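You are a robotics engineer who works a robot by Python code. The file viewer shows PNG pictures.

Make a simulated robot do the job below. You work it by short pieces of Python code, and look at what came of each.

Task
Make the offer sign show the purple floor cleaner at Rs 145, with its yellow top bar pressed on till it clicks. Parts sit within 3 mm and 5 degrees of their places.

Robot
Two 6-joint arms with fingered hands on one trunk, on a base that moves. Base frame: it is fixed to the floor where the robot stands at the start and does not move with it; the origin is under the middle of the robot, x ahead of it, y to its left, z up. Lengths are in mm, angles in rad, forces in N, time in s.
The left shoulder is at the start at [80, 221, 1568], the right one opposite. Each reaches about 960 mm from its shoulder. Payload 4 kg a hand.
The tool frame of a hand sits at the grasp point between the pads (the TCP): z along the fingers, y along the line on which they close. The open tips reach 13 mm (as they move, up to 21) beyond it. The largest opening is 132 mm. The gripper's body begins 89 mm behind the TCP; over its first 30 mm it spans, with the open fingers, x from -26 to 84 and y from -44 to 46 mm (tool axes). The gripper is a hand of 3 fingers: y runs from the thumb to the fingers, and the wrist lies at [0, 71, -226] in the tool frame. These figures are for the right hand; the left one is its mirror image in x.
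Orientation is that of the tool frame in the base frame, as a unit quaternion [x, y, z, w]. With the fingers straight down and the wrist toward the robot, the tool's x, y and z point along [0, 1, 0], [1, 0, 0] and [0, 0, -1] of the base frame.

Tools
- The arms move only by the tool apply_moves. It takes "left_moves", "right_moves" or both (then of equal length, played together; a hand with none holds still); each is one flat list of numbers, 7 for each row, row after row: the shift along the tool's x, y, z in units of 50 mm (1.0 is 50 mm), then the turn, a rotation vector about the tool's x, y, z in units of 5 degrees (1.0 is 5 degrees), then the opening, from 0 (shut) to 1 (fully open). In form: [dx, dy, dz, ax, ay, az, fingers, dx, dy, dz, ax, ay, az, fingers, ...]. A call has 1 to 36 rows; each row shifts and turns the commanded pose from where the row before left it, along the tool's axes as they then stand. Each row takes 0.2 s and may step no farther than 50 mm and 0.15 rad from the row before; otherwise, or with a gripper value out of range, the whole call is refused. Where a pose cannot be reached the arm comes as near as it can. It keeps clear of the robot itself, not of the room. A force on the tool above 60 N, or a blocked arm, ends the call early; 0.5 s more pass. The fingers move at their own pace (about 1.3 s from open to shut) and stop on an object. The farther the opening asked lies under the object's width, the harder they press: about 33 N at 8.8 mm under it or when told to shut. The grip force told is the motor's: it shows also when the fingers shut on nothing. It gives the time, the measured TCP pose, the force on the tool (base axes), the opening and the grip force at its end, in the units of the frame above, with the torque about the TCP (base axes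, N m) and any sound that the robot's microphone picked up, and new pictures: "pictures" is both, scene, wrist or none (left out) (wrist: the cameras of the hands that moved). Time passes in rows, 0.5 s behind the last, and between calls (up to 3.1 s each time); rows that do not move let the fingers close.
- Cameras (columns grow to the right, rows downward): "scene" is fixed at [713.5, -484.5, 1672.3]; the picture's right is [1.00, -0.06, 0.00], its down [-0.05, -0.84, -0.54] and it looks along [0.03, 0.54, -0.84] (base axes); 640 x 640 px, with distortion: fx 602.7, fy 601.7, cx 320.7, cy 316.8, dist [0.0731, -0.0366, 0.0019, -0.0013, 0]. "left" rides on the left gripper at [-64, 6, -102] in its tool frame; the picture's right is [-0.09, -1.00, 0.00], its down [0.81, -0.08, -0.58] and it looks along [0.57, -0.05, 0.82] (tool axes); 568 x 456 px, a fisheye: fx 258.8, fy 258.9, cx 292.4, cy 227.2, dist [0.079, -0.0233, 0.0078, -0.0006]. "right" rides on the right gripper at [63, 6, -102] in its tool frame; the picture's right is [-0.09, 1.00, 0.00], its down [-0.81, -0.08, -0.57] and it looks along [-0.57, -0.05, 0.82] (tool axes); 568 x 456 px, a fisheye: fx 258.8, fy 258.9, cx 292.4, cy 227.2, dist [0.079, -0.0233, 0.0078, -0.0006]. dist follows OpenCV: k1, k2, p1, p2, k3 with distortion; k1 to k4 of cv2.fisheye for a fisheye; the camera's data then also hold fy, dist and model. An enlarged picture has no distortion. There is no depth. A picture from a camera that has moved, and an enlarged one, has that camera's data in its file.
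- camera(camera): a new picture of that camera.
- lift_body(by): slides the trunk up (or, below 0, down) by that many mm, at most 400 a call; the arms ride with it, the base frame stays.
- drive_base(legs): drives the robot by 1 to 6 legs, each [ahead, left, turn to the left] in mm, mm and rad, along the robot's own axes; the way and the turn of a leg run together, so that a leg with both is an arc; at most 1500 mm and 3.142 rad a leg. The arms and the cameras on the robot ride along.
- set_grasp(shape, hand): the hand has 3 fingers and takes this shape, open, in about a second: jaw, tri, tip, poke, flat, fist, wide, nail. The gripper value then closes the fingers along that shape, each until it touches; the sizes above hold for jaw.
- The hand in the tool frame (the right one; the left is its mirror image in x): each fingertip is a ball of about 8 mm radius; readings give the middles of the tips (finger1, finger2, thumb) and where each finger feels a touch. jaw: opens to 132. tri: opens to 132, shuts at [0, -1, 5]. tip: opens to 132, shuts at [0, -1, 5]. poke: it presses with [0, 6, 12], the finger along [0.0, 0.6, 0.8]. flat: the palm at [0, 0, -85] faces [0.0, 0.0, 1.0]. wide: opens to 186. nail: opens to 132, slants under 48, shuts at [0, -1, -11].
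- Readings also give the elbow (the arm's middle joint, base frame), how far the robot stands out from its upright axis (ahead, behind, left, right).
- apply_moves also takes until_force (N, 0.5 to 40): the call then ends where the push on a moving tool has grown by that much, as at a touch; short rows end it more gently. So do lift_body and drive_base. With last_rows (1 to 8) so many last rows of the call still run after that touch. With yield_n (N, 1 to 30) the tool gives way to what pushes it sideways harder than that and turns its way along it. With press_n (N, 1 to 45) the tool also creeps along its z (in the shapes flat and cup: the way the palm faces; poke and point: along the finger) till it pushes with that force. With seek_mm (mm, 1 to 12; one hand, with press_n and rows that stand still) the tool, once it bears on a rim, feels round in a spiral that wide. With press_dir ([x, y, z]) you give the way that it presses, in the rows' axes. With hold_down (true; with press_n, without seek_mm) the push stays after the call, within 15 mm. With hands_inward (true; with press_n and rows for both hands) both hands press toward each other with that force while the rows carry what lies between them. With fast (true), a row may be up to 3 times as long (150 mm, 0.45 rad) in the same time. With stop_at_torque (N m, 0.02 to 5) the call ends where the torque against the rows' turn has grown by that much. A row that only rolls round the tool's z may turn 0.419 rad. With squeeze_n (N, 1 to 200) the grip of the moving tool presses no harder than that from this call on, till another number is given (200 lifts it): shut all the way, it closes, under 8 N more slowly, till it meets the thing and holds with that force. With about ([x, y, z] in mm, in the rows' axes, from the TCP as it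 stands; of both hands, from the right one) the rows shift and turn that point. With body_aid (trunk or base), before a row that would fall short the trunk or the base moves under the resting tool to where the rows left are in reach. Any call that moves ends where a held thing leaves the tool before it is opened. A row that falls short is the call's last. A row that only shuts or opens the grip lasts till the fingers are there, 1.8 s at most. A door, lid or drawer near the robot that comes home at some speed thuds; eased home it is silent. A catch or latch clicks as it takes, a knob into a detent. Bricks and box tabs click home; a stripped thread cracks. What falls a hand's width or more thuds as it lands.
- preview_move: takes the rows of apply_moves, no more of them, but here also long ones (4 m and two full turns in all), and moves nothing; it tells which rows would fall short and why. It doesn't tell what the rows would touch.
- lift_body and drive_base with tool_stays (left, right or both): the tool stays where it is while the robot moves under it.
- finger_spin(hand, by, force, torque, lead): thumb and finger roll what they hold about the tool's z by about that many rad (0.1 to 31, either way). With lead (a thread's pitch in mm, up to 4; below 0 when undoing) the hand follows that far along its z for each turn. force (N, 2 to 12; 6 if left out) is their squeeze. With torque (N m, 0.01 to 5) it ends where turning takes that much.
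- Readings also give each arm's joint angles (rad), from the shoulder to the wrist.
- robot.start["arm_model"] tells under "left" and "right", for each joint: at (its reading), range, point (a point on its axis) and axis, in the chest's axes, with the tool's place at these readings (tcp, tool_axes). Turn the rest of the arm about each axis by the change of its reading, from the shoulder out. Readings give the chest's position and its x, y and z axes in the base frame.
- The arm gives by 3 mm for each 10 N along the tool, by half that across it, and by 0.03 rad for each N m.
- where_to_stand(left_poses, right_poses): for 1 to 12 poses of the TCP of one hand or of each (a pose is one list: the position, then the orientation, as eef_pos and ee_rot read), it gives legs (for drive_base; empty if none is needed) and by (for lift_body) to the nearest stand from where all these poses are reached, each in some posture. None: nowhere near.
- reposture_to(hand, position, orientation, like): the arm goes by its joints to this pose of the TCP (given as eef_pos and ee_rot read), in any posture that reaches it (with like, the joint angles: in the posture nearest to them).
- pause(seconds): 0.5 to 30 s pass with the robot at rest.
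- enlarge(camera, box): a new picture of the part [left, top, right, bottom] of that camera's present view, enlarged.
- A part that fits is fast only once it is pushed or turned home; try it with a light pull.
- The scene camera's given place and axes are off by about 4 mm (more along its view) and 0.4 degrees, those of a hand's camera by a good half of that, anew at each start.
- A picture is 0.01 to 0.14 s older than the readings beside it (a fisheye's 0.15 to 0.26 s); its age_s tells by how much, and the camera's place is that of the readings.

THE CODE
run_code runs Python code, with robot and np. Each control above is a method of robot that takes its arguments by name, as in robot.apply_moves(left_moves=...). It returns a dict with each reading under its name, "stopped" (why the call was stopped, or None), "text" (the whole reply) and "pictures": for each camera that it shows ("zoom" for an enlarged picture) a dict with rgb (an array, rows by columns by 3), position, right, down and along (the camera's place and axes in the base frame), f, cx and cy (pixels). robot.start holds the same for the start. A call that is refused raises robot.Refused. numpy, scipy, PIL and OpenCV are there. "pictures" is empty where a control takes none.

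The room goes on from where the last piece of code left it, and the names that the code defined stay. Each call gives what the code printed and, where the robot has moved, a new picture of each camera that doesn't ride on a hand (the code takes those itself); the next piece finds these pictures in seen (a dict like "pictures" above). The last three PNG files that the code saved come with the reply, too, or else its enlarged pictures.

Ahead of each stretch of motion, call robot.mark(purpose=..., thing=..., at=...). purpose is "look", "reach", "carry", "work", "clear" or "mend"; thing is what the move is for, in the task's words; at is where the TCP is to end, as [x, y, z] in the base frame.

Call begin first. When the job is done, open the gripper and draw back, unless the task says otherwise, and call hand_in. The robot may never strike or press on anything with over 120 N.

Request:
begin()

```text
The code runs in /workdir/runs/start0.
time_s: 0.0
left_eef_pos: [635.5, 243.3, 984.4]
left_ee_rot: [0.706, 0.708, 0.0, 0.0]
left_ft_force: [-0.2, -0.5, 0.0]
left_ft_torque: [0.01, 0.02, 0.0]
left_finger_gap: 132.0
left_finger_force: 0.0
left_shape: jaw
left_fingertips: [[-11.5, 73.6, 4.7], [11.9, 73.1, 4.7], [0.3, -75.0, 4.2]]
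left_joint angles: [0.035, 0.859, 0.0, 0.41, -0.024, -1.963, -0.037]
left_elbow: [387.1, 229.1, 1354.9]
right_eef_pos: [628.9, -260.8, 986.2]
right_ee_rot: [0.707, 0.707, 0.0, 0.0]
right_ft_force: [-0.3, -0.3, -0.3]
right_ft_torque: [-0.03, 0.0, 0.0]
right_finger_gap: 131.9
right_finger_force: 0.2
right_shape: jaw
right_fingertips: [[12.0, 74.7, 4.9], [-12.2, 74.0, 4.6], [-0.1, -75.1, 3.5]]
right_joint angles: [0.066, 0.792, 0.0, 0.539, -0.047, -2.026, -0.072]
right_elbow: [372.5, -239.4, 1331.2]
trunk travel left (down, up): [-820.0, 20.0]
robot x, y, heading: [-1.9, 0.3, 0.001]
stands out: [764.0, 290.0, 295.0, 303.0]
chest position: [6.7, 0.0, 1567.7]
chest axes: [[1.0, 0.0, -0.0039], [0.0, 1.0, 0.0001], [0.0039, -0.0001, 1.0]]
at 0 s; pictures: scene
```

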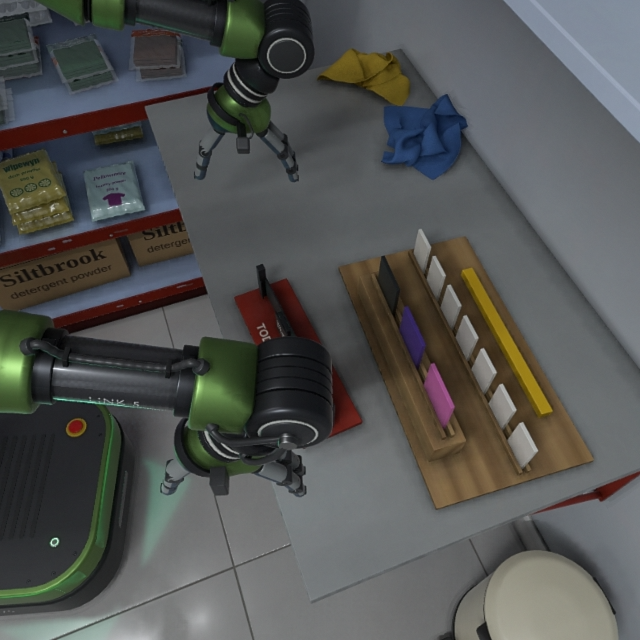

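```python
from PIL import Image
import json
print({k:v for k,v in robot.start.items() if k not in('pictures','text')})
def sv(p,name):
    Image.fromarray(np.asarray(p['rgb']).astype(np.uint8)).save(name)
L=robot.camera(camera='left');R=robot.camera(camera='right')
print(L.keys())
for k,v in L['pictures'].items(): print(k,{a:b for a,b in v.items() if a!='rgb'})
for k,v in R['pictures'].items(): print(k,{a:b for a,b in v.items() if a!='rgb'})
sv(L['pictures']['left'],'l0.png');sv(R['pictures']['right'],'r0.png')
z=robot.enlarge(camera='scene',box=[330,210,610,510]);
print({a:b for a,b in z['pictures']['zoom'].items() if a!='rgb'}, z['pictures']['zoom']['rgb'].shape)
sv(z['pictures']['zoom'],'z0.png')
```

```text
{'stopped': None, 'time_s': 0.0, 'left_eef_pos': [635.5, 243.3, 984.4], 'left_ee_rot': [0.706, 0.708, 0.0, 0.0], 'left_ft_force': [-0.2, -0.5, 0.0], 'left_ft_torque': [0.01, 0.02, 0.0], 'left_finger_gap': 132.0, 'left_finger_force': 0.0, 'left_shape': 'jaw', 'left_fingertips': [[-11.5, 73.6, 4.7], [11.9, 73.1, 4.7], [0.3, -75.0, 4.2]], 'left_joint angles': [0.035, 0.859, 0.0, 0.41, -0.024, -1.963, -0.037], 'left_elbow': [387.1, 229.1, 1354.9], 'right_eef_pos': [628.9, -260.8, 986.2], 'right_ee_rot': [0.707, 0.707, 0.0, 0.0], 'right_ft_force': [-0.3, -0.3, -0.3], 'right_ft_torque': [-0.03, 0.0, 0.0], 'right_finger_gap': 131.9, 'right_finger_force': 0.2, 'right_shape': 'jaw', 'right_fingertips': [[12.0, 74.7, 4.9], [-12.2, 74.0, 4.6], [-0.1, -75.1, 3.5]], 'right_joint angles': [0.066, 0.792, 0.0, 0.539, -0.047, -2.026, -0.072], 'right_elbow': [372.5, -239.4, 1331.2], 'trunk travel left (down, up)': [-820.0, 20.0], 'robot x, y, heading': [-1.9, 0.3, 0.001], 'stands out': [764.0, 290.0, 295.0, 303.0], 'chest position': [6.7, 0.0, 1567.7], 'chest axes': [[1.0, 0.0, -0.0039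], [0.0, 1.0, 0.0001], [0.0039, -0.0001, 1.0]], 'arm_model': {'left': {'at': [0.0356, 0.85888, 0.0, 0.40998, -0.02461, -1.96419, -0.03683], 'range': [[-1.8675, 1.8675], [-1.15192, 2.16421], [0.0, 0.0], [0.03491, 2.56563], [-2.86234, 2.86234], [-2.00713, 2.00713], [-3.00197, 3.00197]], 'point': [[73.5, 220.9, 104.0], [73.9, 220.9, 0.4], [159.3, 223.9, -72.7], [383.2, 231.9, -214.6], [476.6, 235.2, -283.1], [698.8, 243.1, -351.4], [654.2, 243.1, -405.3]], 'axis': [[-0.0039, 0.0001, 1.0], [0.0356, -0.9994, 0.0002], [0.0, 0.0, 0.0], [0.0356, -0.9994, 0.0002], [-0.9553, -0.034, 0.2937], [0.0284, -0.9993, -0.0234], [0.638, 0.0001, 0.77]], 'slides': [False, False, False, False, False, False, False], 'tcp': [629.5, 243.1, -577.4], 'tool_axes': [[0.0, 1.0, -0.0002], [1.0, 0.0, 0.0062], [0.0062, -0.0002, -1.0]]}, 'right': {'at': [0.06545, 0.79238, 0.0, 0.54, -0.0466, -2.02668, -0.07086], 'range': [[-1.8675, 1.8675], [-1.15192, 2.16421], [0.0, 0.0], [0.03491, 2.56563], [-2.86234, 2.86234], [-2.00713, 2.00713], [-3.00197, 3.00197]], 'point': [[73.5, -220.7, 104.1], [73.9, -220.7, 0.4], [154.1, -226.0, -78.2], [367.8, -240.0, -234.7], [465.3, -246.4, -297.0], [691.0, -261.2, -351.1], [646.3, -261.1, -405.0]], 'axis': [[0.0039, -0.0001, -1.0], [-0.0655, -0.9979, -0.0002], [0.0, 0.0, 0.0], [-0.0655, -0.9979, -0.0002], [0.9705, -0.0636, -0.2324], [-0.0546, -0.9975, 0.0451], [-0.6379, 0.0001, -0.7701]], 'slides': [False, False, False, False, False, False, False], 'tcp': [621.7, -261.1, -577.2], 'tool_axes': [[0.0, 1.0, 0.0001], [1.0, 0.0, 0.0063], [0.0063, 0.0001, -1.0]]}}}
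dict_keys(['stopped', 'text', 'taken', 'pictures'])
left {'position': array([ 644.3,  178.1, 1087.6]), 'right': array([-0.9957, -0.0929,  0.0021]), 'down': array([-0.0748,  0.8146,  0.5751]), 'along': array([-0.0551,  0.5725, -0.818 ]), 'f': 258.8, 'cx': 292.4, 'cy': 227.2, 'fy': 258.9, 'dist': array([ 0.079 , -0.0233,  0.0078, -0.0006]), 'model': 'fisheye', 'age_s': 0.221}
right {'position': array([ 635. , -197.4, 1088.3]), 'right': array([ 0.9957, -0.0927, -0.0018]), 'down': array([-0.0748, -0.815 ,  0.5748]), 'along': array([-0.0547, -0.5721, -0.8183]), 'f': 258.8, 'cx': 292.4, 'cy': 227.2, 'fy': 258.9, 'dist': array([ 0.079 , -0.0233,  0.0078, -0.0006]), 'model': 'fisheye', 'age_s': 0.175}
{'position': array([ 713.5, -484.5, 1672.3]), 'right': array([ 0.9985, -0.0552,  0.    ]), 'down': array([-0.0466, -0.8426, -0.5365]), 'along': array([ 0.0296,  0.5357, -0.8439]), 'f': 1291.7, 'cx': 4.1, 'cy': 228.8, 'age_s': 0.031} (640, 640, 3)
at 0 s; pictures: l0.png, r0.png, z0.png
```

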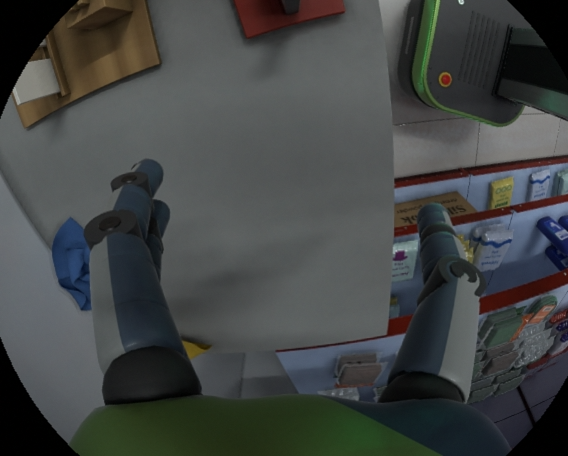

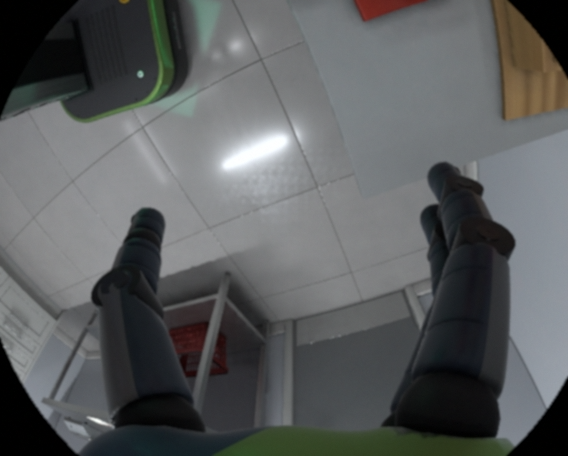

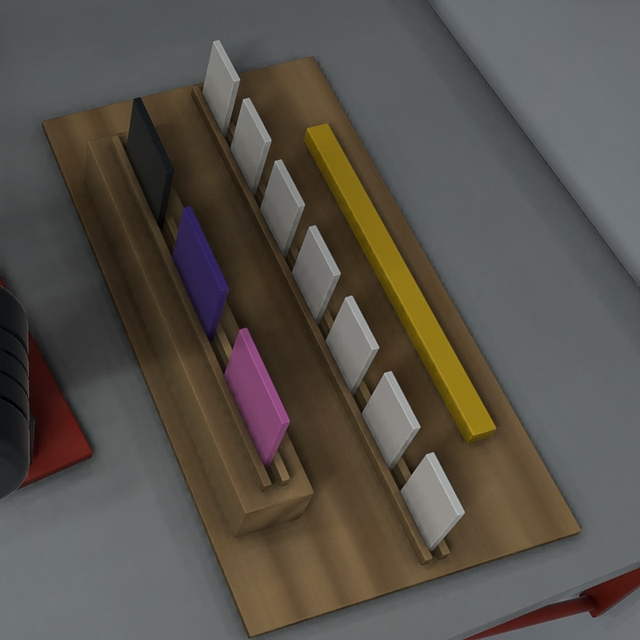

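```python
Z={}
def zoom(cam,box,name):
    z=robot.enlarge(camera=cam,box=box)['pictures']['zoom']; sv(z,name); Z[name]=z; return z
zoom('scene',[220,250,380,450],'z1.png')
zoom('scene',[400,215,510,355],'z2.png')
zoom('scene',[440,340,560,490],'z3.png')
```

```text
at 0 s; pictures: z1.png, z2.png, z3.png
```

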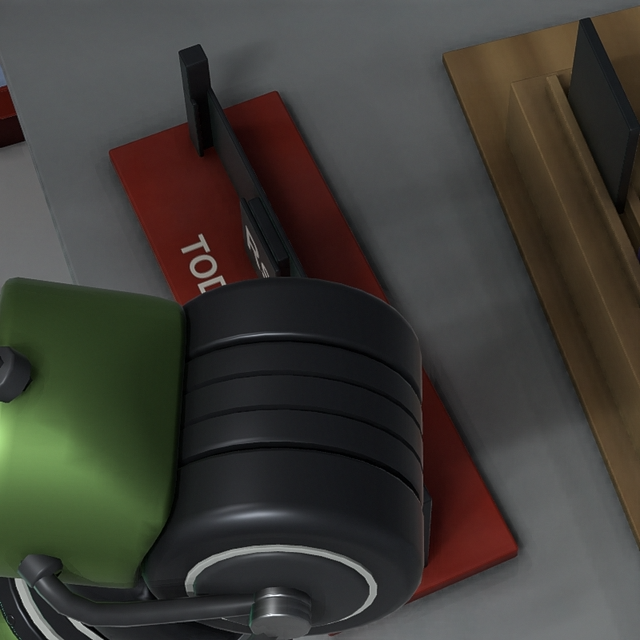

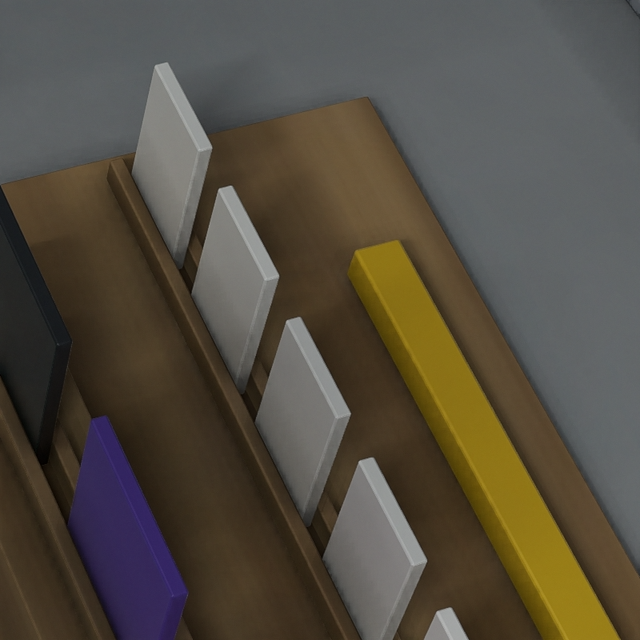

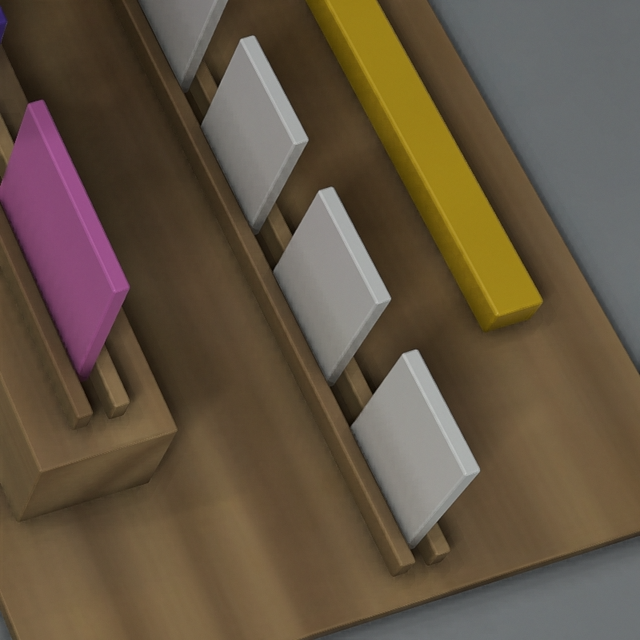

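```python
import cv2
from scipy.spatial.transform import Rotation as Rot
from scipy.optimize import least_squares
np.set_printoptions(precision=3,suppress=True,linewidth=160)
def camR(p): return np.array([p['right'],p['down'],p['along']],float)
def ortho(M):
    U,S,Vt=np.linalg.svd(M); return U@Vt
def Kof(p): return np.array([[p['f'],0,p['cx']],[0,p.get('fy',p['f']),p['cy']],[0,0,1.]])
def ray(p,u,v):
    K=Kof(p); pt=np.array([[[u,v]]],float)
    if p.get('model')=='fisheye': n=cv2.fisheye.undistortPoints(pt,K,np.array(p['dist'],float))[0,0]
    elif 'dist' in p and p['dist'] is not None: n=cv2.undistortPoints(pt,K,np.array(p['dist'],float))[0,0]
    else: n=np.array([(u-K[0,2])/K[0,0],(v-K[1,2])/K[1,1]])
    d=ortho(camR(p)).T@np.array([n[0],n[1],1.]); return np.array(p['position'],float),d/np.linalg.norm(d)
def proj(p,X):
    X=np.atleast_2d(np.array(X,float)); c=(X-np.array(p['position']))@ortho(camR(p)).T; K=Kof(p)
    if p.get('model')=='fisheye':
        r=np.hypot(c[:,0],c[:,1]); th=np.arctan2(r,c[:,2]); k=p['dist']
        td=th*(1+k[0]*th**2+k[1]*th**4+k[2]*th**6+k[3]*th**8); s=td/np.maximum(r,1e-9)
        return np.c_[K[0,0]*c[:,0]*s+K[0,2],K[1,1]*c[:,1]*s+K[1,2]]
    d=np.array(p['dist'],float) if 'dist' in p and p['dist'] is not None else np.zeros(5)
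    return cv2.projectPoints(c,np.zeros(3),np.zeros(3),K,d)[0][:,0]
def onz(p,u,v,z):
    o,d=ray(p,u,v); return o+d*(z-o[2])/d[2]
def tri(*obs):
    A=np.zeros((3,3));b=np.zeros(3);rs=[ray(*o) for o in obs]
    for o,d in rs:
        M=np.eye(3)-np.outer(d,d);A+=M;b+=M@o
    X=np.linalg.solve(A,b)
    return X,[round(float(np.linalg.norm(np.cross(X-o,d))),2) for o,d in rs]
S0=robot.camera(camera='scene')['pictures']['scene']
print({a:b for a,b in S0.items() if a!='rgb'})
L0=L['pictures']['left'];R0=R['pictures']['right']
zoom('left',[0,0,180,140],'zl1.png')
zoom('left',[220,0,360,70],'zl2.png')
zoom('right',[340,0,568,140],'zr1.png')
```

```text
{'position': array([ 713.5, -484.5, 1672.3]), 'right': array([ 0.999, -0.055,  0.   ]), 'down': array([-0.047, -0.843, -0.536]), 'along': array([ 0.03 ,  0.536, -0.844]), 'f': 602.7, 'cx': 320.7, 'cy': 316.8, 'fy': 601.7, 'dist': array([ 0.073, -0.037,  0.002, -0.001,  0.   ]), 'model': 'radial', 'age_s': 0.031}
at 0 s; pictures: zl1.png, zl2.png, zr1.png
```

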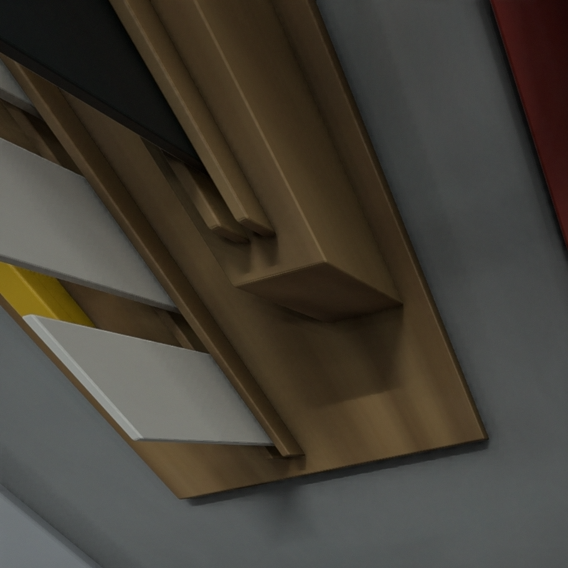

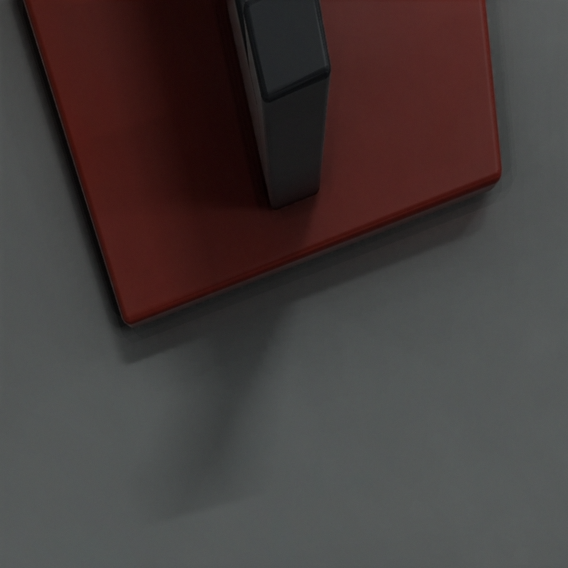

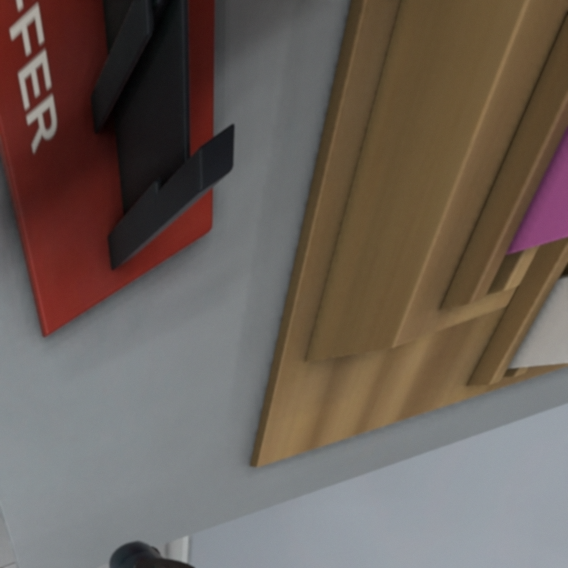

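```python
for n in ['zl1.png','zl2.png','zr1.png']: print({a:b for a,b in Z[n].items() if a!='rgb'})
z0=z['pictures']['zoom']
print('board NL',tri((z0,42,120),(Z['zl1.png'],487,437)))
print('board FL',tri((z0,316,57),(Z['zl1.png'],180,497)))
print('board NR',tri((z0,250,636),(Z['zr1.png'],255,465)))
print('sign FL',tri((Z['z1.png'],277,91),(Z['zl2.png'],127,322)))
print('sign NL',tri((Z['z1.png'],110,151),(Z['zl2.png'],500,178)))
print('sign FR',tri((Z['z1.png'],517,548),(Z['zr1.png'],212,228)))
print('post L top',tri((Z['z1.png'],192,55),(Z['zl2.png'],288,40)))
print('tile0 top far-left',tri((Z['z2.png'],161,66),(Z['zl1.png'],137,437)))
print('tile0 top right',tri((Z['z2.png'],204,150),(Z['zl1.png'],30,318)))
for cam,box,n in [('left',[140,0,440,200],'a.png'),('right',[230,0,530,200],'b.png')]:
    try: zoom(cam,box,n)
    except Exception as e: print(e)
```

```text
{'position': array([ 644.3,  178.1, 1087.6]), 'right': array([-0.996, -0.093,  0.002]), 'down': array([-0.075,  0.815,  0.575]), 'along': array([-0.055,  0.573, -0.818]), 'f': 319.4, 'cx': 684.6, 'cy': 684.6, 'age_s': 0.221}
{'position': array([ 644.3,  178.1, 1087.6]), 'right': array([-0.996, -0.093,  0.002]), 'down': array([-0.075,  0.815,  0.575]), 'along': array([-0.055,  0.573, -0.818]), 'f': 806.3, 'cx': 294.0, 'cy': 1016.7, 'age_s': 0.221}
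{'position': array([ 635. , -197.4, 1088.3]), 'right': array([ 0.996, -0.093, -0.002]), 'down': array([-0.075, -0.815,  0.575]), 'along': array([-0.055, -0.572, -0.818]), 'f': 290.8, 'cx': -55.9, 'cy': 623.5, 'age_s': 0.175}
board NL (array([783.325, 177.109, 800.357]), [1.47, 1.47])
board FL (array([1028.116,  235.538,  799.855]), [3.02, 3.02])
board NR (array([ 891.791, -257.873,  806.574]), [5.44, 5.44])
sign FL (array([689.679, 153.733, 801.104]), [1.64, 1.64])
sign NL (array([596.748, 117.678, 801.107]), [0.66, 0.66])
sign FR (array([ 796.63 , -125.812,  815.923]), [5.07, 5.07])
post L top (array([648.8  , 121.146, 879.557]), [1.4, 1.4])
tile0 top far-left (array([923.373, 192.434, 877.447]), [3.39, 3.39])
tile0 top right (array([933.835, 151.741, 876.938]), [3.53, 3.53])
at 0 s; pictures: a.png, b.png
```

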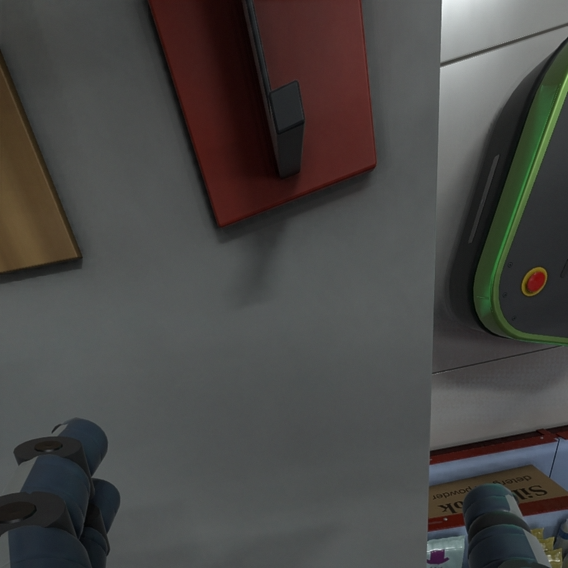

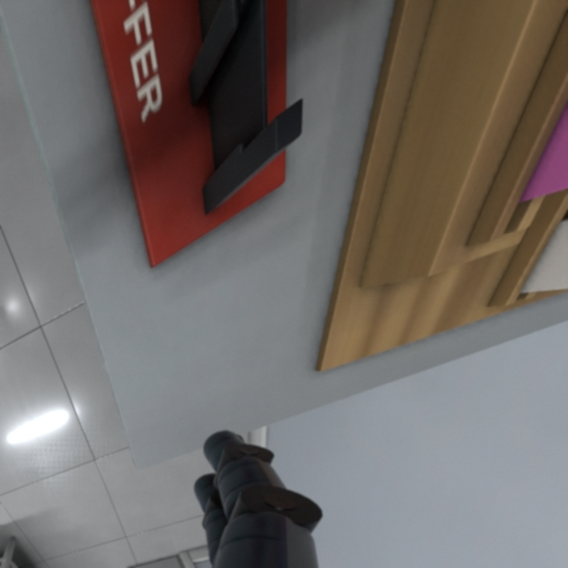

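```python
zt=796
for n,(u,v) in dict(tNL=(146,105),tFL=(401,49),tNR=(311,600),tR=(639,472),tF=(465,140),tF2=(639,345),bNL=(340,266),bFL=(465,237),bNR=(436,508),bFR=(594,461)).items(): print(n,onz(S0,u,v,zt))
print('base front',onz(S0,128,470,300),onz(S0,128,470,200),onz(S0,128,470,50))
a=Z['a.png'];b=Z['b.png']
print('table NR',tri((S0,311,600),(b,137,466)))
print('table edge L',onz(a,441,20,zt),onz(a,430,500,zt))
print('left cam table corner',onz(L0,388,335,zt))
for i,(u,v) in enumerate([(218,42),(246,100),(279,161),(312,227),(349,298),(388,373),(431,455)]): print(i,onz(z0,u,v,877))
for i,(u,v) in enumerate([(236,80),(266,139),(299,202),(336,270),(374,344),(416,426),(461,514)]): print(i,onz(z0,u,v,877))
for (u,v) in [(306,129),(329,124),(472,438),(496,431)]: print('bar',onz(z0,u,v,815))
AM=robot.start['arm_model']
zoom('scene',[400,380,640,640],'a1.png');zoom('scene',[0,300,330,640],'a2.png');zoom('scene',[330,0,640,350],'a3.png')
```

```text
tNL [393.893 641.745 796.   ]
tFL [975.766 812.458 796.   ]
tNR [ 707.477 -366.99   796.   ]
tR [1192.542 -220.966  796.   ]
tF [1071.201  495.191  796.   ]
tF2 [1265.319  -11.683  796.   ]
bNL [785.394 179.433 796.   ]
bFL [1024.067  234.189  796.   ]
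bNR [ 890.283 -259.225  796.   ]
bFR [1133.142 -202.081  796.   ]
base front [296.848  -5.596 300.   ] [266.487  29.302 200.   ] [220.945  81.649  50.   ]
table NR (array([ 710.666, -364.653,  788.215]), [3.49, 3.49])
table edge L [575.82   60.919 796.   ] [484.363 347.283 796.   ]
left cam table corner [387.8   652.048 796.   ]
0 [922.818 188.435 877.   ]
1 [936.112 128.651 877.   ]
2 [951.922  69.437 877.   ]
3 [965.986   9.486 877.   ]
4 [981.185 -50.859 877.   ]
5 [ 996.106 -110.324  877.   ]
6 [1011.521 -170.831  877.   ]
0 [931.349 148.865 877.   ]
1 [945.497  90.41  877.   ]
2 [960.398  31.751 877.   ]
3 [976.452 -27.617 877.   ]
4 [991.205 -87.865 877.   ]
5 [1006.337 -149.948  877.   ]
6 [1021.338 -211.684  877.   ]
bar [998.296 143.579 815.   ]
bar [1018.272  147.65   815.   ]
bar [1066.946 -135.213  815.   ]
bar [1085.428 -130.847  815.   ]
at 0 s; pictures: a1.png, a2.png, a3.png
```

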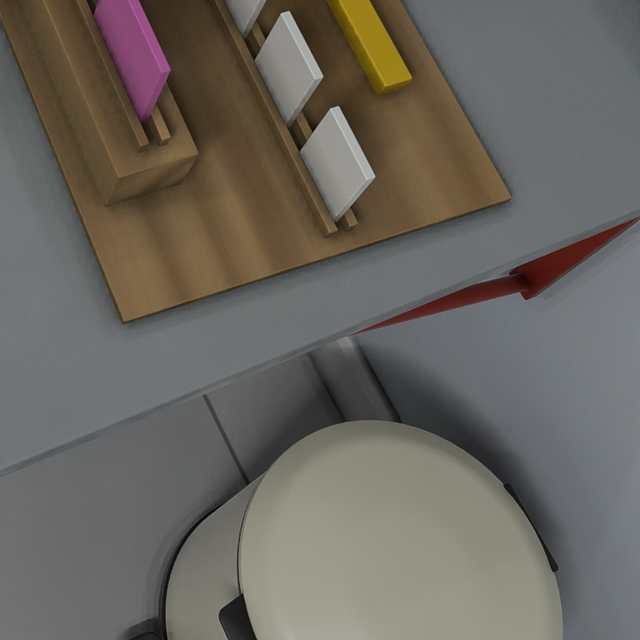

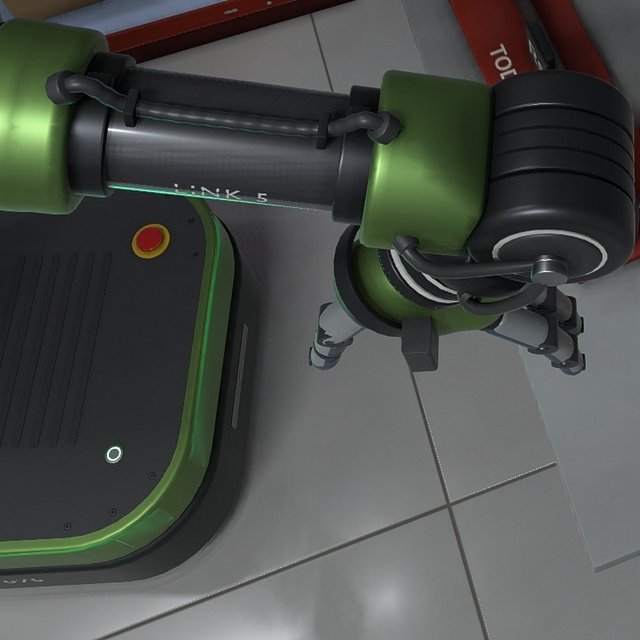

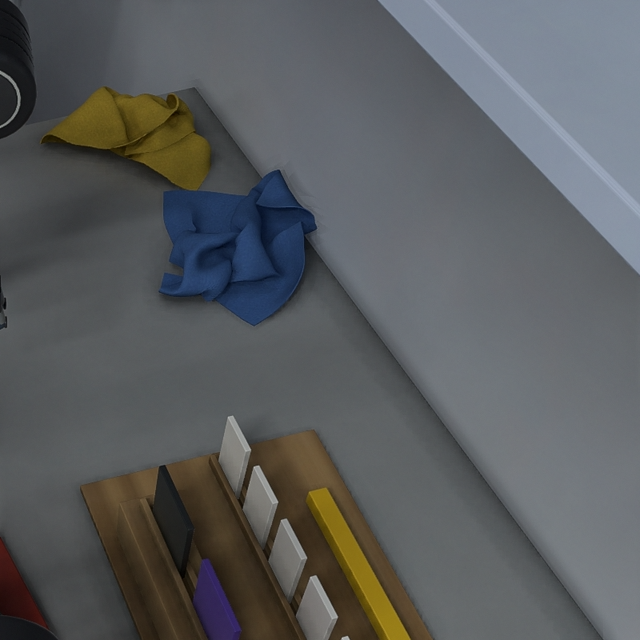

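```python
def rotm(ax,a):
    x,y,z=ax;K=np.array([[0,-z,y],[z,0,-x],[-y,x,0]]);return np.eye(3)+np.sin(a)*K+(1-np.cos(a))*K@K
class Arm:
    def __init__(s,m):
        s.idx=[0,1,3,4,5,6]
        s.q0=np.array(m['at'])[s.idx];s.rng=np.array(m['range'])[s.idx];s.P=np.array(m['point'])[s.idx]
        A=np.array(m['axis'])[s.idx];s.A=A/np.linalg.norm(A,axis=1)[:,None]
        s.tcp=np.array(m['tcp']);s.R=ortho(np.array(m['tool_axes']).T)
    def fk(s,q,full=False):
        R=np.eye(3);t=np.zeros(3);Ps=[];As=[]
        for i in range(6):
            Ps.append(R@s.P[i]+t);As.append(R@s.A[i])
            Ri=rotm(s.A[i],q[i]-s.q0[i]);t=t+R@(s.P[i]-Ri@s.P[i]);R=R@Ri
        p=R@s.tcp+t;Rt=R@s.R
        return (p,Rt,np.array(Ps),np.array(As)) if full else (p,Rt)
    def ik(s,p,R,q,it=30):
        q=q.copy()
        for k in range(it):
            pp,RR,Ps,As=s.fk(q,True)
            e=np.r_[(p-pp)/300,Rot.from_matrix(R@RR.T).as_rotvec()]
            if np.linalg.norm(e)<1e-4: break
            J=np.r_[np.cross(As,pp-Ps).T/300,As.T]
            dq=np.linalg.solve(J.T@J+1e-4*np.eye(6),J.T@e);m=np.abs(dq).max()
            q+=dq*min(1,0.4/m)
        return q,np.linalg.norm(e)
    def margin(s,q): return np.minimum(q-s.rng[:,0],s.rng[:,1]-q)
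ARM={h:Arm(AM[h]) for h in('left','right')}
def Rdown(yaw):
    return Rot.from_euler('z',yaw,degrees=True).as_matrix()@np.array([[0,1,0],[1,0,0],[0,0,-1.]]).T
def chest(bx,by,hd,dz):
    Rz=Rot.from_euler('z',hd,degrees=True).as_matrix()
    return np.array([bx,by,1567.7+dz])+Rz@np.array([8.6,0,0]),Rz@ortho(np.array(robot.start['chest axes']).T)
def solve(h,ch,p,yaw,q=None):
    c,Rc=ch;A=ARM[h]
    if q is None:
        q=A.q0.copy()
        hd=np.degrees(np.arctan2(Rc[1,0],Rc[0,0]))
        for y in np.linspace(hd,yaw,6):
            q,e=A.ik(Rc.T@(np.array(p)-c),Rc.T@Rdown(y),q,12)
            if q[2]<0.3:q[2]=0.5
    return A.ik(Rc.T@(np.array(p)-c),Rc.T@Rdown(yaw),q)
picks=[(927,169,865),(971,-9,865),(1016,-191,865),(1040,5,815)]
places=[(665,80,870),(740,-115,870),(665,80,960),(740,-115,960)]
for h,st,yp,yq in [('left',(300,0,0,-50),-166,21),('left',(300,0,0,-150),-166,21),('left',(330,50,-15,-100),-166,21),('left',(250,-100,0,-100),-166,21),('left',(330,0,0,-250),14,-159)]:
    print(h,st);ch=chest(*st)
    for p in picks:
        q,e=solve(h,ch,p,yp);print('  pick',p,q,round(e,3),ARM[h].margin(q).min().round(2))
    for p in places:
        q,e=solve(h,ch,p,yq);print('  place',p,q,round(e,3),ARM[h].margin(q).min().round(2))
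```

```text
left (300, 0, 0, -50)
  pick (927, 169, 865) [-0.144  0.297  1.15  -0.34  -0.816 -2.6  ] 0.0 0.4
  pick (971, -9, 865) [-0.444  0.728  0.428 -0.683 -0.702 -2.023] 0.0 0.39
  pick (1016, -191, 865) [-0.65   0.834  0.41  -0.49  -0.845 -2.079] 0.426 0.38
  pick (1040, 5, 815) [-0.377  0.73   0.41  -0.39  -0.604 -2.344] 0.33 0.38
  place (665, 80, 870) [-0.32  -0.031  1.578  0.483 -2.069  0.806] 0.0 -0.06
  place (740, -115, 870) [-0.633  0.446  0.939  0.585 -1.773  1.004] 0.0 0.23
  place (665, 80, 960) [-0.32  -0.032  1.841  0.576 -2.296  0.968] 0.0 -0.29
  place (740, -115, 960) [-0.633  0.4    1.276  0.641 -2.011  1.18 ] 0.0 -0.0
left (300, 0, 0, -150)
  pick (927, 169, 865) [-0.144  0.272  1.478 -0.276 -1.105 -2.711] 0.0 0.29
  pick (971, -9, 865) [-0.444  0.565  1.027 -0.484 -1.069 -2.332] 0.0 0.67
  pick (1016, -191, 865) [-0.65   0.943  0.41  -0.547 -0.954 -2.065] 0.239 0.38
  pick (1040, 5, 815) [-0.377  0.8    0.488 -0.5   -0.761 -2.276] 0.072 0.45
  place (665, 80, 870) [-0.32  -0.029  1.866  0.591 -2.321  0.99 ] 0.0 -0.31
  place (740, -115, 870) [-0.633  0.4    1.305  0.649 -2.035  1.2  ] 0.0 -0.03
  place (665, 80, 960) [-0.32   0.041  2.062  0.785 -2.527  1.245] 0.0 -0.52
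  place (740, -115, 960) [-0.633  0.438  1.512  0.748 -2.222  1.385] 0.0 -0.22
left (330, 50, -15, -100)
  pick (927, 169, 865) [ 0.036  0.052  1.615 -0.342 -1.051 -2.595] 0.0 0.41
  pick (971, -9, 865) [-0.29   0.366  1.197 -0.542 -1.097 -2.209] 0.0 0.79
  pick (1016, -191, 865) [-0.491  0.855  0.41  -0.641 -0.954 -1.878] 0.158 0.38
  pick (1040, 5, 815) [-0.205  0.642  0.589 -0.643 -0.775 -2.067] 0.0 0.55
  place (665, 80, 870) [-0.216 -0.225  1.912  0.594 -2.109  1.044] 0.0 -0.1
  place (740, -115, 870) [-0.513  0.253  1.373  0.662 -1.886  1.269] 0.0 0.12
  place (665, 80, 960) [-0.216 -0.191  2.146  0.718 -2.323  1.249] 0.0 -0.32
  place (740, -115, 960) [-0.513  0.272  1.611  0.735 -2.083  1.448] 0.0 -0.08
left (250, -100, 0, -100)
  pick (927, 169, 865) [ 0.059  0.416  1.121 -0.158 -0.853 -2.894] 0.0 0.11
  pick (971, -9, 865) [-0.252  0.664  0.707 -0.447 -0.787 -2.421] 0.0 0.58
  pick (1016, -191, 865) [-0.491  0.88   0.41  -0.461 -0.803 -2.233] 0.295 0.38
  pick (1040, 5, 815) [-0.205  0.795  0.41  -0.299 -0.594 -2.561] 0.257 0.38
  place (665, 80, 870) [-0.039  0.045  1.639  0.35  -2.309  0.559] 0.0 -0.3
  place (740, -115, 870) [-0.418  0.386  1.181  0.534 -2.04   0.915] 0.0 -0.03
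  place (665, 80, 960) [-0.039  0.076  1.866  0.47  -2.547  0.716] 0.0 -0.54
  place (740, -115, 960) [-0.418  0.39   1.437  0.628 -2.258  1.085] 0.0 -0.25
left (330, 0, 0, -250)
  pick (927, 169, 865) [-0.06   0.607  1.247  0.329 -2.503  0.503] 0.0 -0.5
  pick (971, -9, 865) [-0.327  0.909  0.694  0.435 -2.172  0.715] 0.0 -0.16
  pick (1016, -191, 865) [-0.531  1.092  0.41   0.446 -1.999  0.822] 0.322 0.01
  pick (1040, 5, 815) [-0.278  1.01   0.41   0.33  -2.024  0.556] 0.195 -0.02
  place (665, 80, 870) [-0.728 -0.261  2.393 -0.617 -1.729 -2.275] 0.0 0.17
  place (740, -115, 870) [-0.944  0.246  1.83  -0.691 -1.798 -2.09 ] 0.0 0.21
  place (665, 80, 960) [-0.728 -0.081  2.552  2.462 -4.282  0.653] 0.0 -2.27
  place (740, -115, 960) [-0.944  0.364  1.954 -0.744 -1.981 -2.257] 0.0 0.03
at 0 s; pictures: none, as the robot has not moved
```

```python
def sub1(w,u,v):
    up=u-w*(w@u);vp=v-w*(w@v);return np.arctan2(w@np.cross(up,vp),up@vp)
def wrap(a): return (a+np.pi)%(2*np.pi)-np.pi
def ika(A,p,R):
    W0=A.P[4];wt=A.R.T@(W0-A.tcp);W=p+R@wt
    S=A.P[1];E=A.P[2]
    d1=sub1(A.A[0],W0-A.P[0],W-A.P[0]);R1=rotm(A.A[0],d1)
    Wl=R1.T@(W-A.P[0])+A.P[0]
    l1=np.linalg.norm(E-S);l2=np.linalg.norm(W0-E);D=np.linalg.norm(Wl-S)
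    c=(D*D-l1*l1-l2*l2)/(2*l1*l2);slack=l1+l2-D
    b=np.arccos(np.clip(c,-1,1));b0=sub1(A.A[2],E-S,W0-E)
    d3=b-b0;R3=rotm(A.A[2],d3);W3=E+R3@(W0-E)
    d2=sub1(A.A[1],W3-S,Wl-S);R2=rotm(A.A[1],d2)
    M=(R1@R2@R3).T@R@A.R.T
    a4,a5,a6=A.A[3:];t=M@a6
    g0=sub1(a5,a4,a6);g=np.arccos(np.clip(a4@t,-1,1));out=[]
    for sg in(np.sign(g0),-np.sign(g0)):
        d5=sg*g-g0;R5=rotm(a5,d5);d4=sub1(a4,R5@a6,t);R4=rotm(a4,d4)
        N=(R4@R5).T@M;d6=sub1(a6,a5,N@a5)
        out.append(wrap(A.q0+np.array([d1,d2,d3,d4,d5,d6])))
    return out,slack
def sol(h,ch,p,R):
    c,Rc=ch;return ika(ARM[h],Rc.T@(np.array(p,float)-c),Rc.T@R)
def score(h,ch,p,R):
    qs,sl=sol(h,ch,p,R);q=qs[0];return min(ARM[h].margin(q).min(),sl/100.),q,sl
print(sol('left',chest(-1.9,0.3,0.05,0),robot.start['left_eef_pos'],Rdown(0)),ARM['left'].q0)
print(sol('right',chest(-1.9,0.3,0.05,0),robot.start['right_eef_pos'],Rdown(0)),ARM['right'].q0)
picks=[(927,169,865),(1016,-191,865),(927,169,950),(1016,-191,950),(850,110,890),(905,-120,890)]
places=[(665,80,870),(740,-115,870),(665,80,950),(740,-115,950)]
from scipy.optimize import differential_evolution
def tot(st,h,yp,yq):
    ch=chest(*st)
    s=min([score(h,ch,p,Rdown(yp))[0] for p in picks]+[score(h,ch,p,Rdown(yq))[0] for p in places])
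    n=st[0]*0.956+st[1]*0.292
    return -s+max(0,n-330)/100
for h in('left','right'):
  for yp,yq in[(-166,21),(14,-159)]:
    r=differential_evolution(tot,[(100,450),(-300,300),(-25,35),(-300,20)],args=(h,yp,yq),maxiter=14,popsize=8,seed=1,polish=False)
    print(h,yp,r.x.round(),round(-r.fun,2))
```

```text
([array([ 0.034,  0.951,  0.212, -0.023, -1.86 , -0.034]), array([0.034, 0.951, 0.212, 3.118, 1.86 , 3.108])], np.float64(-0.2255890219223602)) [ 0.036  0.859  0.41  -0.025 -1.964 -0.037]
([array([ 0.066,  0.826,  0.47 , -0.046, -1.992, -0.069]), array([0.066, 0.826, 0.47 , 3.096, 1.992, 3.073])], np.float64(5.993873887271775)) [ 0.065  0.792  0.54  -0.047 -2.027 -0.071]
left -166 [ 418. -280.  -17.   19.] -0.18
left 14 [ 395. -269.  -23.   17.] -0.09
right -166 [315.  41.  34.  19.] -0.22
right 14 [338.  11.  33.  -7.] -0.15
at 0 s; pictures: none, as the robot has not moved
```

```python
import time
def sol(h,ch,p,R):
    c,Rc=ch;return ika(ARM[h],Rc.T@(np.array(p,float)+[0,0,6]-c),Rc.T@R)
t0=time.time()
def tot(st,h,yp,yq,nmax):
    ch=chest(*st)
    s=min([score(h,ch,p,Rdown(yp))[0] for p in picks]+[score(h,ch,p,Rdown(yq))[0] for p in places])
    n=st[0]*0.956+st[1]*0.292
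    return -s+max(0,n-nmax)/100
for h,yp,yq,nmax in[('left',-166,21,330),('left',-166,21,400),('left',14,-159,400)]:
    r=differential_evolution(tot,[(150,480),(-100,400),(-70,0),(-200,20)],args=(h,yp,yq,nmax),maxiter=22,popsize=8,seed=1,polish=False)
    print(h,yp,nmax,r.x.round(),round(-r.fun,2),time.time()-t0)
zoom('left',[380,0,568,200],'a1.png');zoom('right',[0,0,220,160],'a2.png');zoom('scene',[0,0,330,380],'a3.png')
```

```text
left -166 330 [323.  70. -49.  14.] -0.08 6.5254693031311035
left -166 400 [388. 102. -50.  14.] 0.13 12.27079725265503
left 14 400 [326. -75. -56.  20.] -0.18 17.890492916107178
at 0 s; pictures: a1.png, a2.png, a3.png
```

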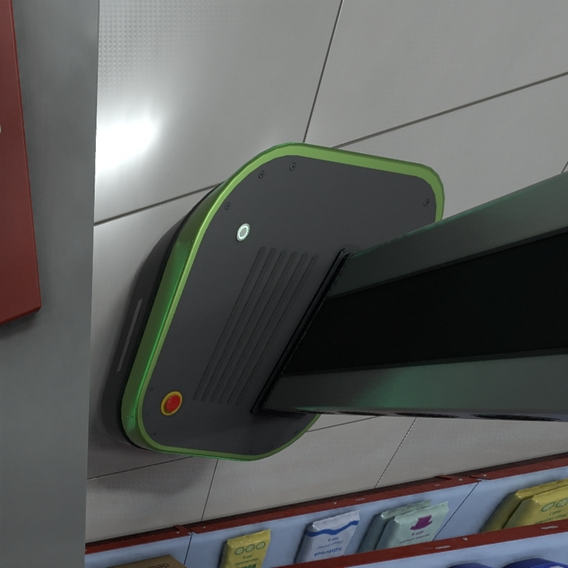

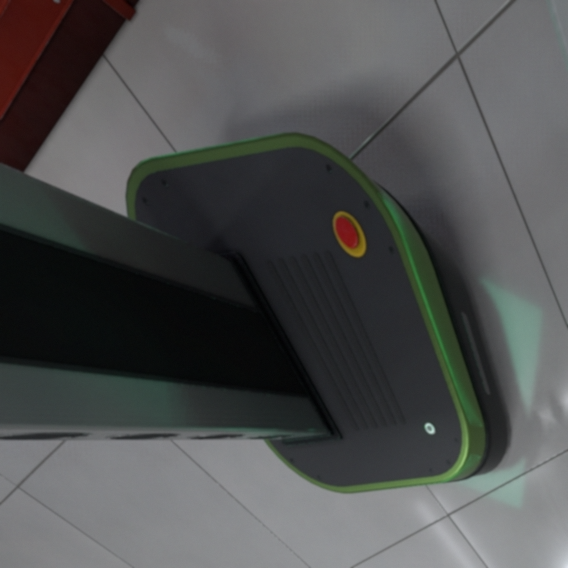

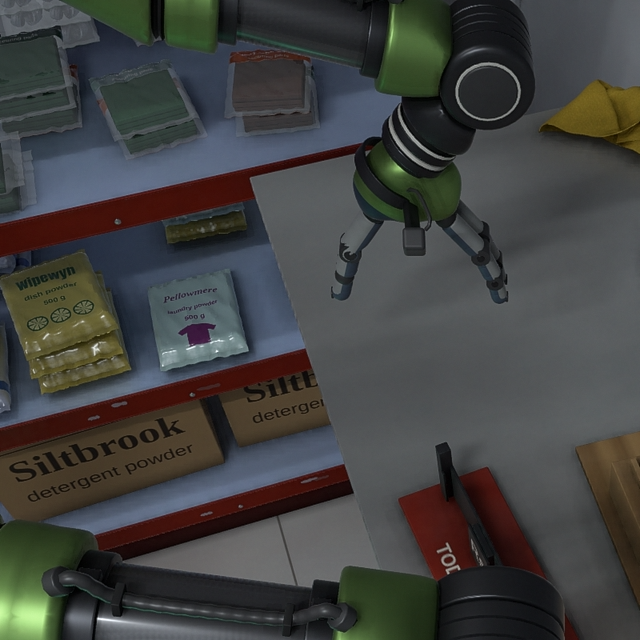

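```python
a1,a2=Z['a1.png'],Z['a2.png']
print('estop',tri((a1,172,403),(a2,348,233),(S0,76,428)))
print('led',tri((a1,243,232),(a2,430,428),(S0,54,542)))
print('col L',tri((a1,254,413),(a2,238,254)));print('col R',tri((a1,345,250),(a2,338,437)))
print('shelf foot',onz(S0,70,333,0),onz(S0,206,293,0))
print('bin',onz(S0,485,620,400),onz(S0,530,552,400),onz(S0,457,630,0),onz(S0,485,620,550))
def show(st,h='left',yp=-166,yq=21):
    ch=chest(*st);print(st,'n',round(st[0]*.956+st[1]*.292))
    for p in picks+[(1040,5,815),(971,-9,865)]:
        s,q,sl=score(h,ch,p,Rdown(yp));print('  pick',p,q.round(2),round(sl),round(s,2))
    for p in places:
        s,q,sl=score(h,ch,p,Rdown(yq));print('  place',p,q.round(2),round(sl),round(s,2))
show((390,100,-45,0));show((400,150,-40,-40));show((380,120,-25,0))
```

```text
estop (array([140.07 , 134.113, 243.149]), [1.55, 5.07, 4.28])
led (array([ 139.272, -137.446,  240.477]), [2.19, 2.65, 2.93])
col L (array([-68.985, 134.2  , 248.627]), [1.44, 1.44])
col R (array([ -67.235, -132.403,  251.733]), [1.24, 1.24])
shelf foot [-30.281 560.646   0.   ] [392.437 693.352   0.   ]
bin [1027.69  -363.549  400.   ] [1141.207 -250.005  400.   ] [1054.08  -343.636    0.   ] [ 990.648 -377.809  550.   ]
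(390, 100, -45, 0) n 402
  pick (927, 169, 865) [ 0.61 -0.29  1.67 -0.39 -0.77 -2.52] 184 0.48
  pick (1016, -191, 865) [-0.08  0.58  0.56 -0.79 -0.95 -1.62] 11 0.11
  pick (927, 169, 950) [ 0.61 -0.33  1.96 -0.32 -1.   -2.63] 257 0.37
  pick (1016, -191, 950) [-0.08  0.44  1.06 -0.66 -1.23 -1.88] 64 0.64
  pick (850, 110, 890) [ 0.25 -0.44  1.86 -0.58 -0.96 -2.13] 230 0.71
  pick (905, -120, 890) [-0.18  0.09  1.37 -0.69 -1.25 -1.78] 117 0.75
  pick (1040, 5, 815) [ 0.27  0.22  0.96 -0.69 -0.77 -1.97] 50 0.5
  pick (971, -9, 865) [ 0.14  0.01  1.38 -0.63 -1.01 -2.01] 120 0.99
  place (665, 80, 870) [ 0.15 -0.55  1.85  0.58 -1.71  0.96] 229 0.3
  place (740, -115, 870) [-0.17 -0.05  1.47  0.67 -1.61  1.29] 137 0.4
  place (665, 80, 950) [ 0.15 -0.61  2.12  0.6  -1.88  1.08] 304 0.13
  place (740, -115, 950) [-0.17 -0.08  1.74  0.69 -1.79  1.44] 199 0.22
(400, 150, -40, -40) n 426
  pick (927, 169, 865) [ 0.27 -0.26  1.77 -0.5  -0.99 -2.31] 208 0.7
  pick (1016, -191, 865) [-0.25  0.83  0.21 -0.83 -0.94 -1.48] -6 -0.06
  pick (927, 169, 950) [ 0.27 -0.28  2.03 -0.44 -1.21 -2.43] 277 0.54
  pick (1016, -191, 950) [-0.25  0.61  0.89 -0.67 -1.28 -1.83] 41 0.41
  pick (850, 110, 890) [-0.08 -0.35  1.92 -0.62 -1.22 -2.  ] 245 0.65
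  pick (905, -120, 890) [-0.35  0.24  1.3  -0.68 -1.37 -1.76] 104 0.64
  pick (1040, 5, 815) [ 0.05  0.29  1.   -0.68 -0.93 -1.93] 55 0.55
  pick (971, -9, 865) [-0.08  0.11  1.39 -0.64 -1.17 -1.96] 121 0.84
  place (665, 80, 870) [-0.21 -0.46  1.93  0.67 -1.68  1.28] 248 0.33
  place (740, -115, 870) [-0.36  0.08  1.44  0.69 -1.63  1.42] 130 0.38
  place (665, 80, 950) [-0.21 -0.48  2.17  0.69 -1.85  1.42] 319 0.15
  place (740, -115, 950) [-0.36  0.07  1.68  0.71 -1.81  1.58] 185 0.2
(380, 120, -25, 0) n 398
  pick (927, 169, 865) [ 0.03 -0.08  1.49 -0.53 -0.89 -2.26] 141 0.74
  pick (1016, -191, 865) [-0.45  0.83  0.21 -0.84 -0.9  -1.51] -70 -0.7
  pick (927, 169, 950) [ 0.03 -0.12  1.77 -0.45 -1.11 -2.4 ] 208 0.6
  pick (1016, -191, 950) [-0.45  0.92  0.21 -0.79 -0.96 -1.6 ] -22 -0.22
  pick (850, 110, 890) [-0.25 -0.19  1.67 -0.62 -1.1  -2.03] 182 0.9
  pick (905, -120, 890) [-0.54  0.42  0.9  -0.72 -1.16 -1.68] 42 0.42
  pick (1040, 5, 815) [-0.18  0.68  0.21 -0.97 -0.63 -1.55] -13 -0.13
  pick (971, -9, 865) [-0.28  0.31  0.99 -0.69 -0.98 -1.88] 54 0.54
  place (665, 80, 870) [-0.34 -0.3   1.69  0.63 -1.7   1.13] 189 0.31
  place (740, -115, 870) [-0.53  0.25  1.1   0.68 -1.55  1.25] 69 0.46
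  place (665, 80, 950) [-0.34 -0.33  1.96  0.66 -1.88  1.27] 257 0.12
  place (740, -115, 950) [-0.53  0.2   1.4   0.69 -1.75  1.41] 124 0.26
at 0 s; pictures: none, as the robot has not moved
```

```python
def elbow(h,q): return ARM[h].fk(q,True)[2][2]
def show(st,h='left',yp=-166,yq=21):
    ch=chest(*st);print(st,'n',round(st[0]*.956+st[1]*.292))
    for p in [(927,169,865),(927,169,950),(1016,-191,865),(1001,-130,865),(1040,5,815),(1050,95,940)]:
        s,q,sl=score(h,ch,p,Rdown(yp));print('  pick',p,q.round(2),round(sl),round(s,2),elbow(h,q).round())
    for p in places+[(665,80,980)]:
        s,q,sl=score(h,ch,p,Rdown(yq));print('  place',p,q.round(2),round(sl),round(s,2),elbow(h,q).round())
    for hh in('left','right'):
        p,Rr=ARM[hh].fk(ARM[hh].q0);P=ch[0]+ch[1]@p;print(hh,P.round(),round(P[0]*.956+P[1]*.292))
show((390,130,-38,0));show((385,140,-38,-30))
def vert(p,top,bot,zb):
    B=onz(p,*bot,zb);r=least_squares(lambda h:(proj(p,[B[0],B[1],h[0]])[0]-top),[880]);return B,r.x,r.fun
print('block',vert(z0,(241,511),(237,535),800))
print('pink',vert(z0,(288,424),(268,463),845))
print('tile6',vert(z0,(460,516),(431,549),803))
```

```text
(390, 130, -38, 0) n 411
  pick (927, 169, 865) [ 0.3  -0.22  1.61 -0.51 -0.86 -2.31] 170 0.7 [  33.  208. -374.]
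  pick (927, 169, 950) [ 0.3  -0.26  1.9  -0.43 -1.08 -2.44] 240 0.56 [  20.  204. -372.]
  pick (1016, -191, 865) [-0.25  0.79  0.21 -0.86 -0.89 -1.46] -29 -0.29 [ 359.  148. -235.]
  pick (1001, -130, 865) [-0.2   0.55  0.62 -0.77 -0.97 -1.64] 15 0.15 [ 298.  175. -299.]
  pick (1040, 5, 815) [ 0.05  0.38  0.72 -0.77 -0.76 -1.81] 23 0.23 [ 250.  230. -333.]
  pick (1050, 95, 940) [ 0.24  0.13  1.47 -0.47 -1.06 -2.36] 138 0.65 [ 158.  241. -366.]
  place (665, 80, 870) [-0.15 -0.43  1.79  0.64 -1.65  1.13] 212 0.36 [ -46.  239. -356.]
  place (740, -115, 870) [-0.35  0.1   1.3   0.68 -1.56  1.31] 104 0.45 [ 145.  195. -369.]
  place (665, 80, 950) [-0.15 -0.48  2.05  0.66 -1.82  1.27] 284 0.18 [ -62.  242. -351.]
  place (740, -115, 950) [-0.35  0.06  1.58  0.7  -1.75  1.47] 161 0.26 [ 133.  200. -371.]
  place (665, 80, 980) [-0.15 -0.48  2.15  0.68 -1.89  1.32] 311 0.12 [ -64.  242. -350.]
left [1041.  -70.  988.] 975
right [ 724. -462.  988.] 557
(385, 140, -38, -30) n 409
  pick (927, 169, 865) [ 0.28 -0.22  1.7  -0.49 -0.95 -2.33] 191 0.67 [  34.  209. -374.]
  pick (927, 169, 950) [ 0.28 -0.23  1.96 -0.42 -1.17 -2.46] 259 0.55 [  28.  207. -373.]
  pick (1016, -191, 865) [-0.25  0.83  0.21 -0.84 -0.92 -1.49] -19 -0.19 [ 368.  145. -223.]
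  pick (1001, -130, 865) [-0.21  0.53  0.75 -0.73 -1.05 -1.73] 26 0.26 [ 291.  176. -304.]
  pick (1040, 5, 815) [ 0.04  0.35  0.87 -0.7  -0.86 -1.9 ] 39 0.39 [ 240.  228. -338.]
  pick (1050, 95, 940) [ 0.22  0.15  1.53 -0.46 -1.14 -2.38] 151 0.62 [ 165.  242. -365.]
  place (665, 80, 870) [-0.16 -0.43  1.88  0.65 -1.71  1.2 ] 235 0.29 [ -44.  241. -357.]
  place (740, -115, 870) [-0.35  0.11  1.37  0.68 -1.63  1.37] 118 0.38 [ 149.  194. -368.]
  place (665, 80, 950) [-0.16 -0.45  2.13  0.68 -1.89  1.34] 305 0.12 [ -53.  242. -354.]
  place (740, -115, 950) [-0.35  0.09  1.63  0.71 -1.81  1.52] 173 0.2 [ 143.  196. -369.]
  place (665, 80, 980) [-0.16 -0.45  2.21  0.7  -1.96  1.4 ] 331 0.05 [ -52.  242. -354.]
left [1036.  -60.  958.] 973
right [ 719. -452.  958.] 555
block (array([ 891.892, -191.664,  800.   ]), array([842.519]), array([5.689, 2.573]))
pink (array([ 911.411, -157.825,  845.   ]), array([911.33]), array([-2.053, -0.923]))
tile6 (array([1023.215, -209.913,  803.   ]), array([868.97]), array([-0.511, -0.435]))
at 0 s; pictures: none, as the robot has not moved
```

```python
th=np.radians(-39);V=np.array([[np.sin(th)/th,-(1-np.cos(th))/th],[(1-np.cos(th))/th,np.sin(th)/th]])
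al=np.linalg.solve(V,[397,120]);print(al)
robot.mark(purpose='reach',thing='product cards and digit tiles in the rack',at=[1043,-92,984])
r=robot.drive_base(legs=[[float(al[0]),float(al[1]),float(th)]])
print(r['text'])
L1=robot.camera(camera='left')['pictures']['left'];sv(L1,'l1.png')
zoom('scene',[220,250,380,450],'s1.png')
```

```text
[340.711 250.445]
time_s: 7.1
left_eef_pos: [1024.8, -64.8, 985.0]
left_ee_rot: [0.892, 0.451, -0.001, -0.001]
left_ft_force: [0.3, 0.5, -0.4]
left_ft_torque: [0.02, 0.01, -0.01]
left_finger_gap: 132.0
left_finger_force: 0.1
left_shape: jaw
left_fingertips: [[-11.5, 73.6, 4.7], [11.9, 73.1, 4.7], [0.3, -75.0, 4.2]]
left_joint angles: [0.035, 0.866, 0.0, 0.394, -0.024, -1.958, -0.037]
left_elbow: [817.9, 71.5, 1353.0]
right_eef_pos: [718.1, -466.5, 985.3]
right_ee_rot: [0.893, 0.451, -0.001, -0.001]
right_ft_force: [1.0, 0.4, -0.1]
right_ft_torque: [-0.02, 0.03, -0.05]
right_finger_gap: 131.9
right_finger_force: 0.0
right_shape: jaw
right_fingertips: [[12.0, 74.7, 4.9], [-12.2, 74.0, 4.6], [-0.1, -75.1, 3.5]]
right_joint angles: [0.065, 0.796, 0.0, 0.532, -0.047, -2.025, -0.07]
right_elbow: [523.2, -295.9, 1332.9]
trunk travel left (down, up): [-820.0, 20.0]
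robot x, y, heading: [366.3, 112.9, -0.638]
stands out: [765.0, 290.0, 295.0, 303.0]
chest position: [371.7, 114.5, 1566.9]
chest axes: [[0.8046, -0.5938, -0.0039], [0.5938, 0.8046, 0.0001], [0.0031, -0.0024, 1.0]]
stops so far: 1
stopped in leg 1: the robot was blocked (the scanner: something stands in an arm's way); the commanded pose is now the measured one
at 7 s; pictures: scene, l1.png, s1.png
```

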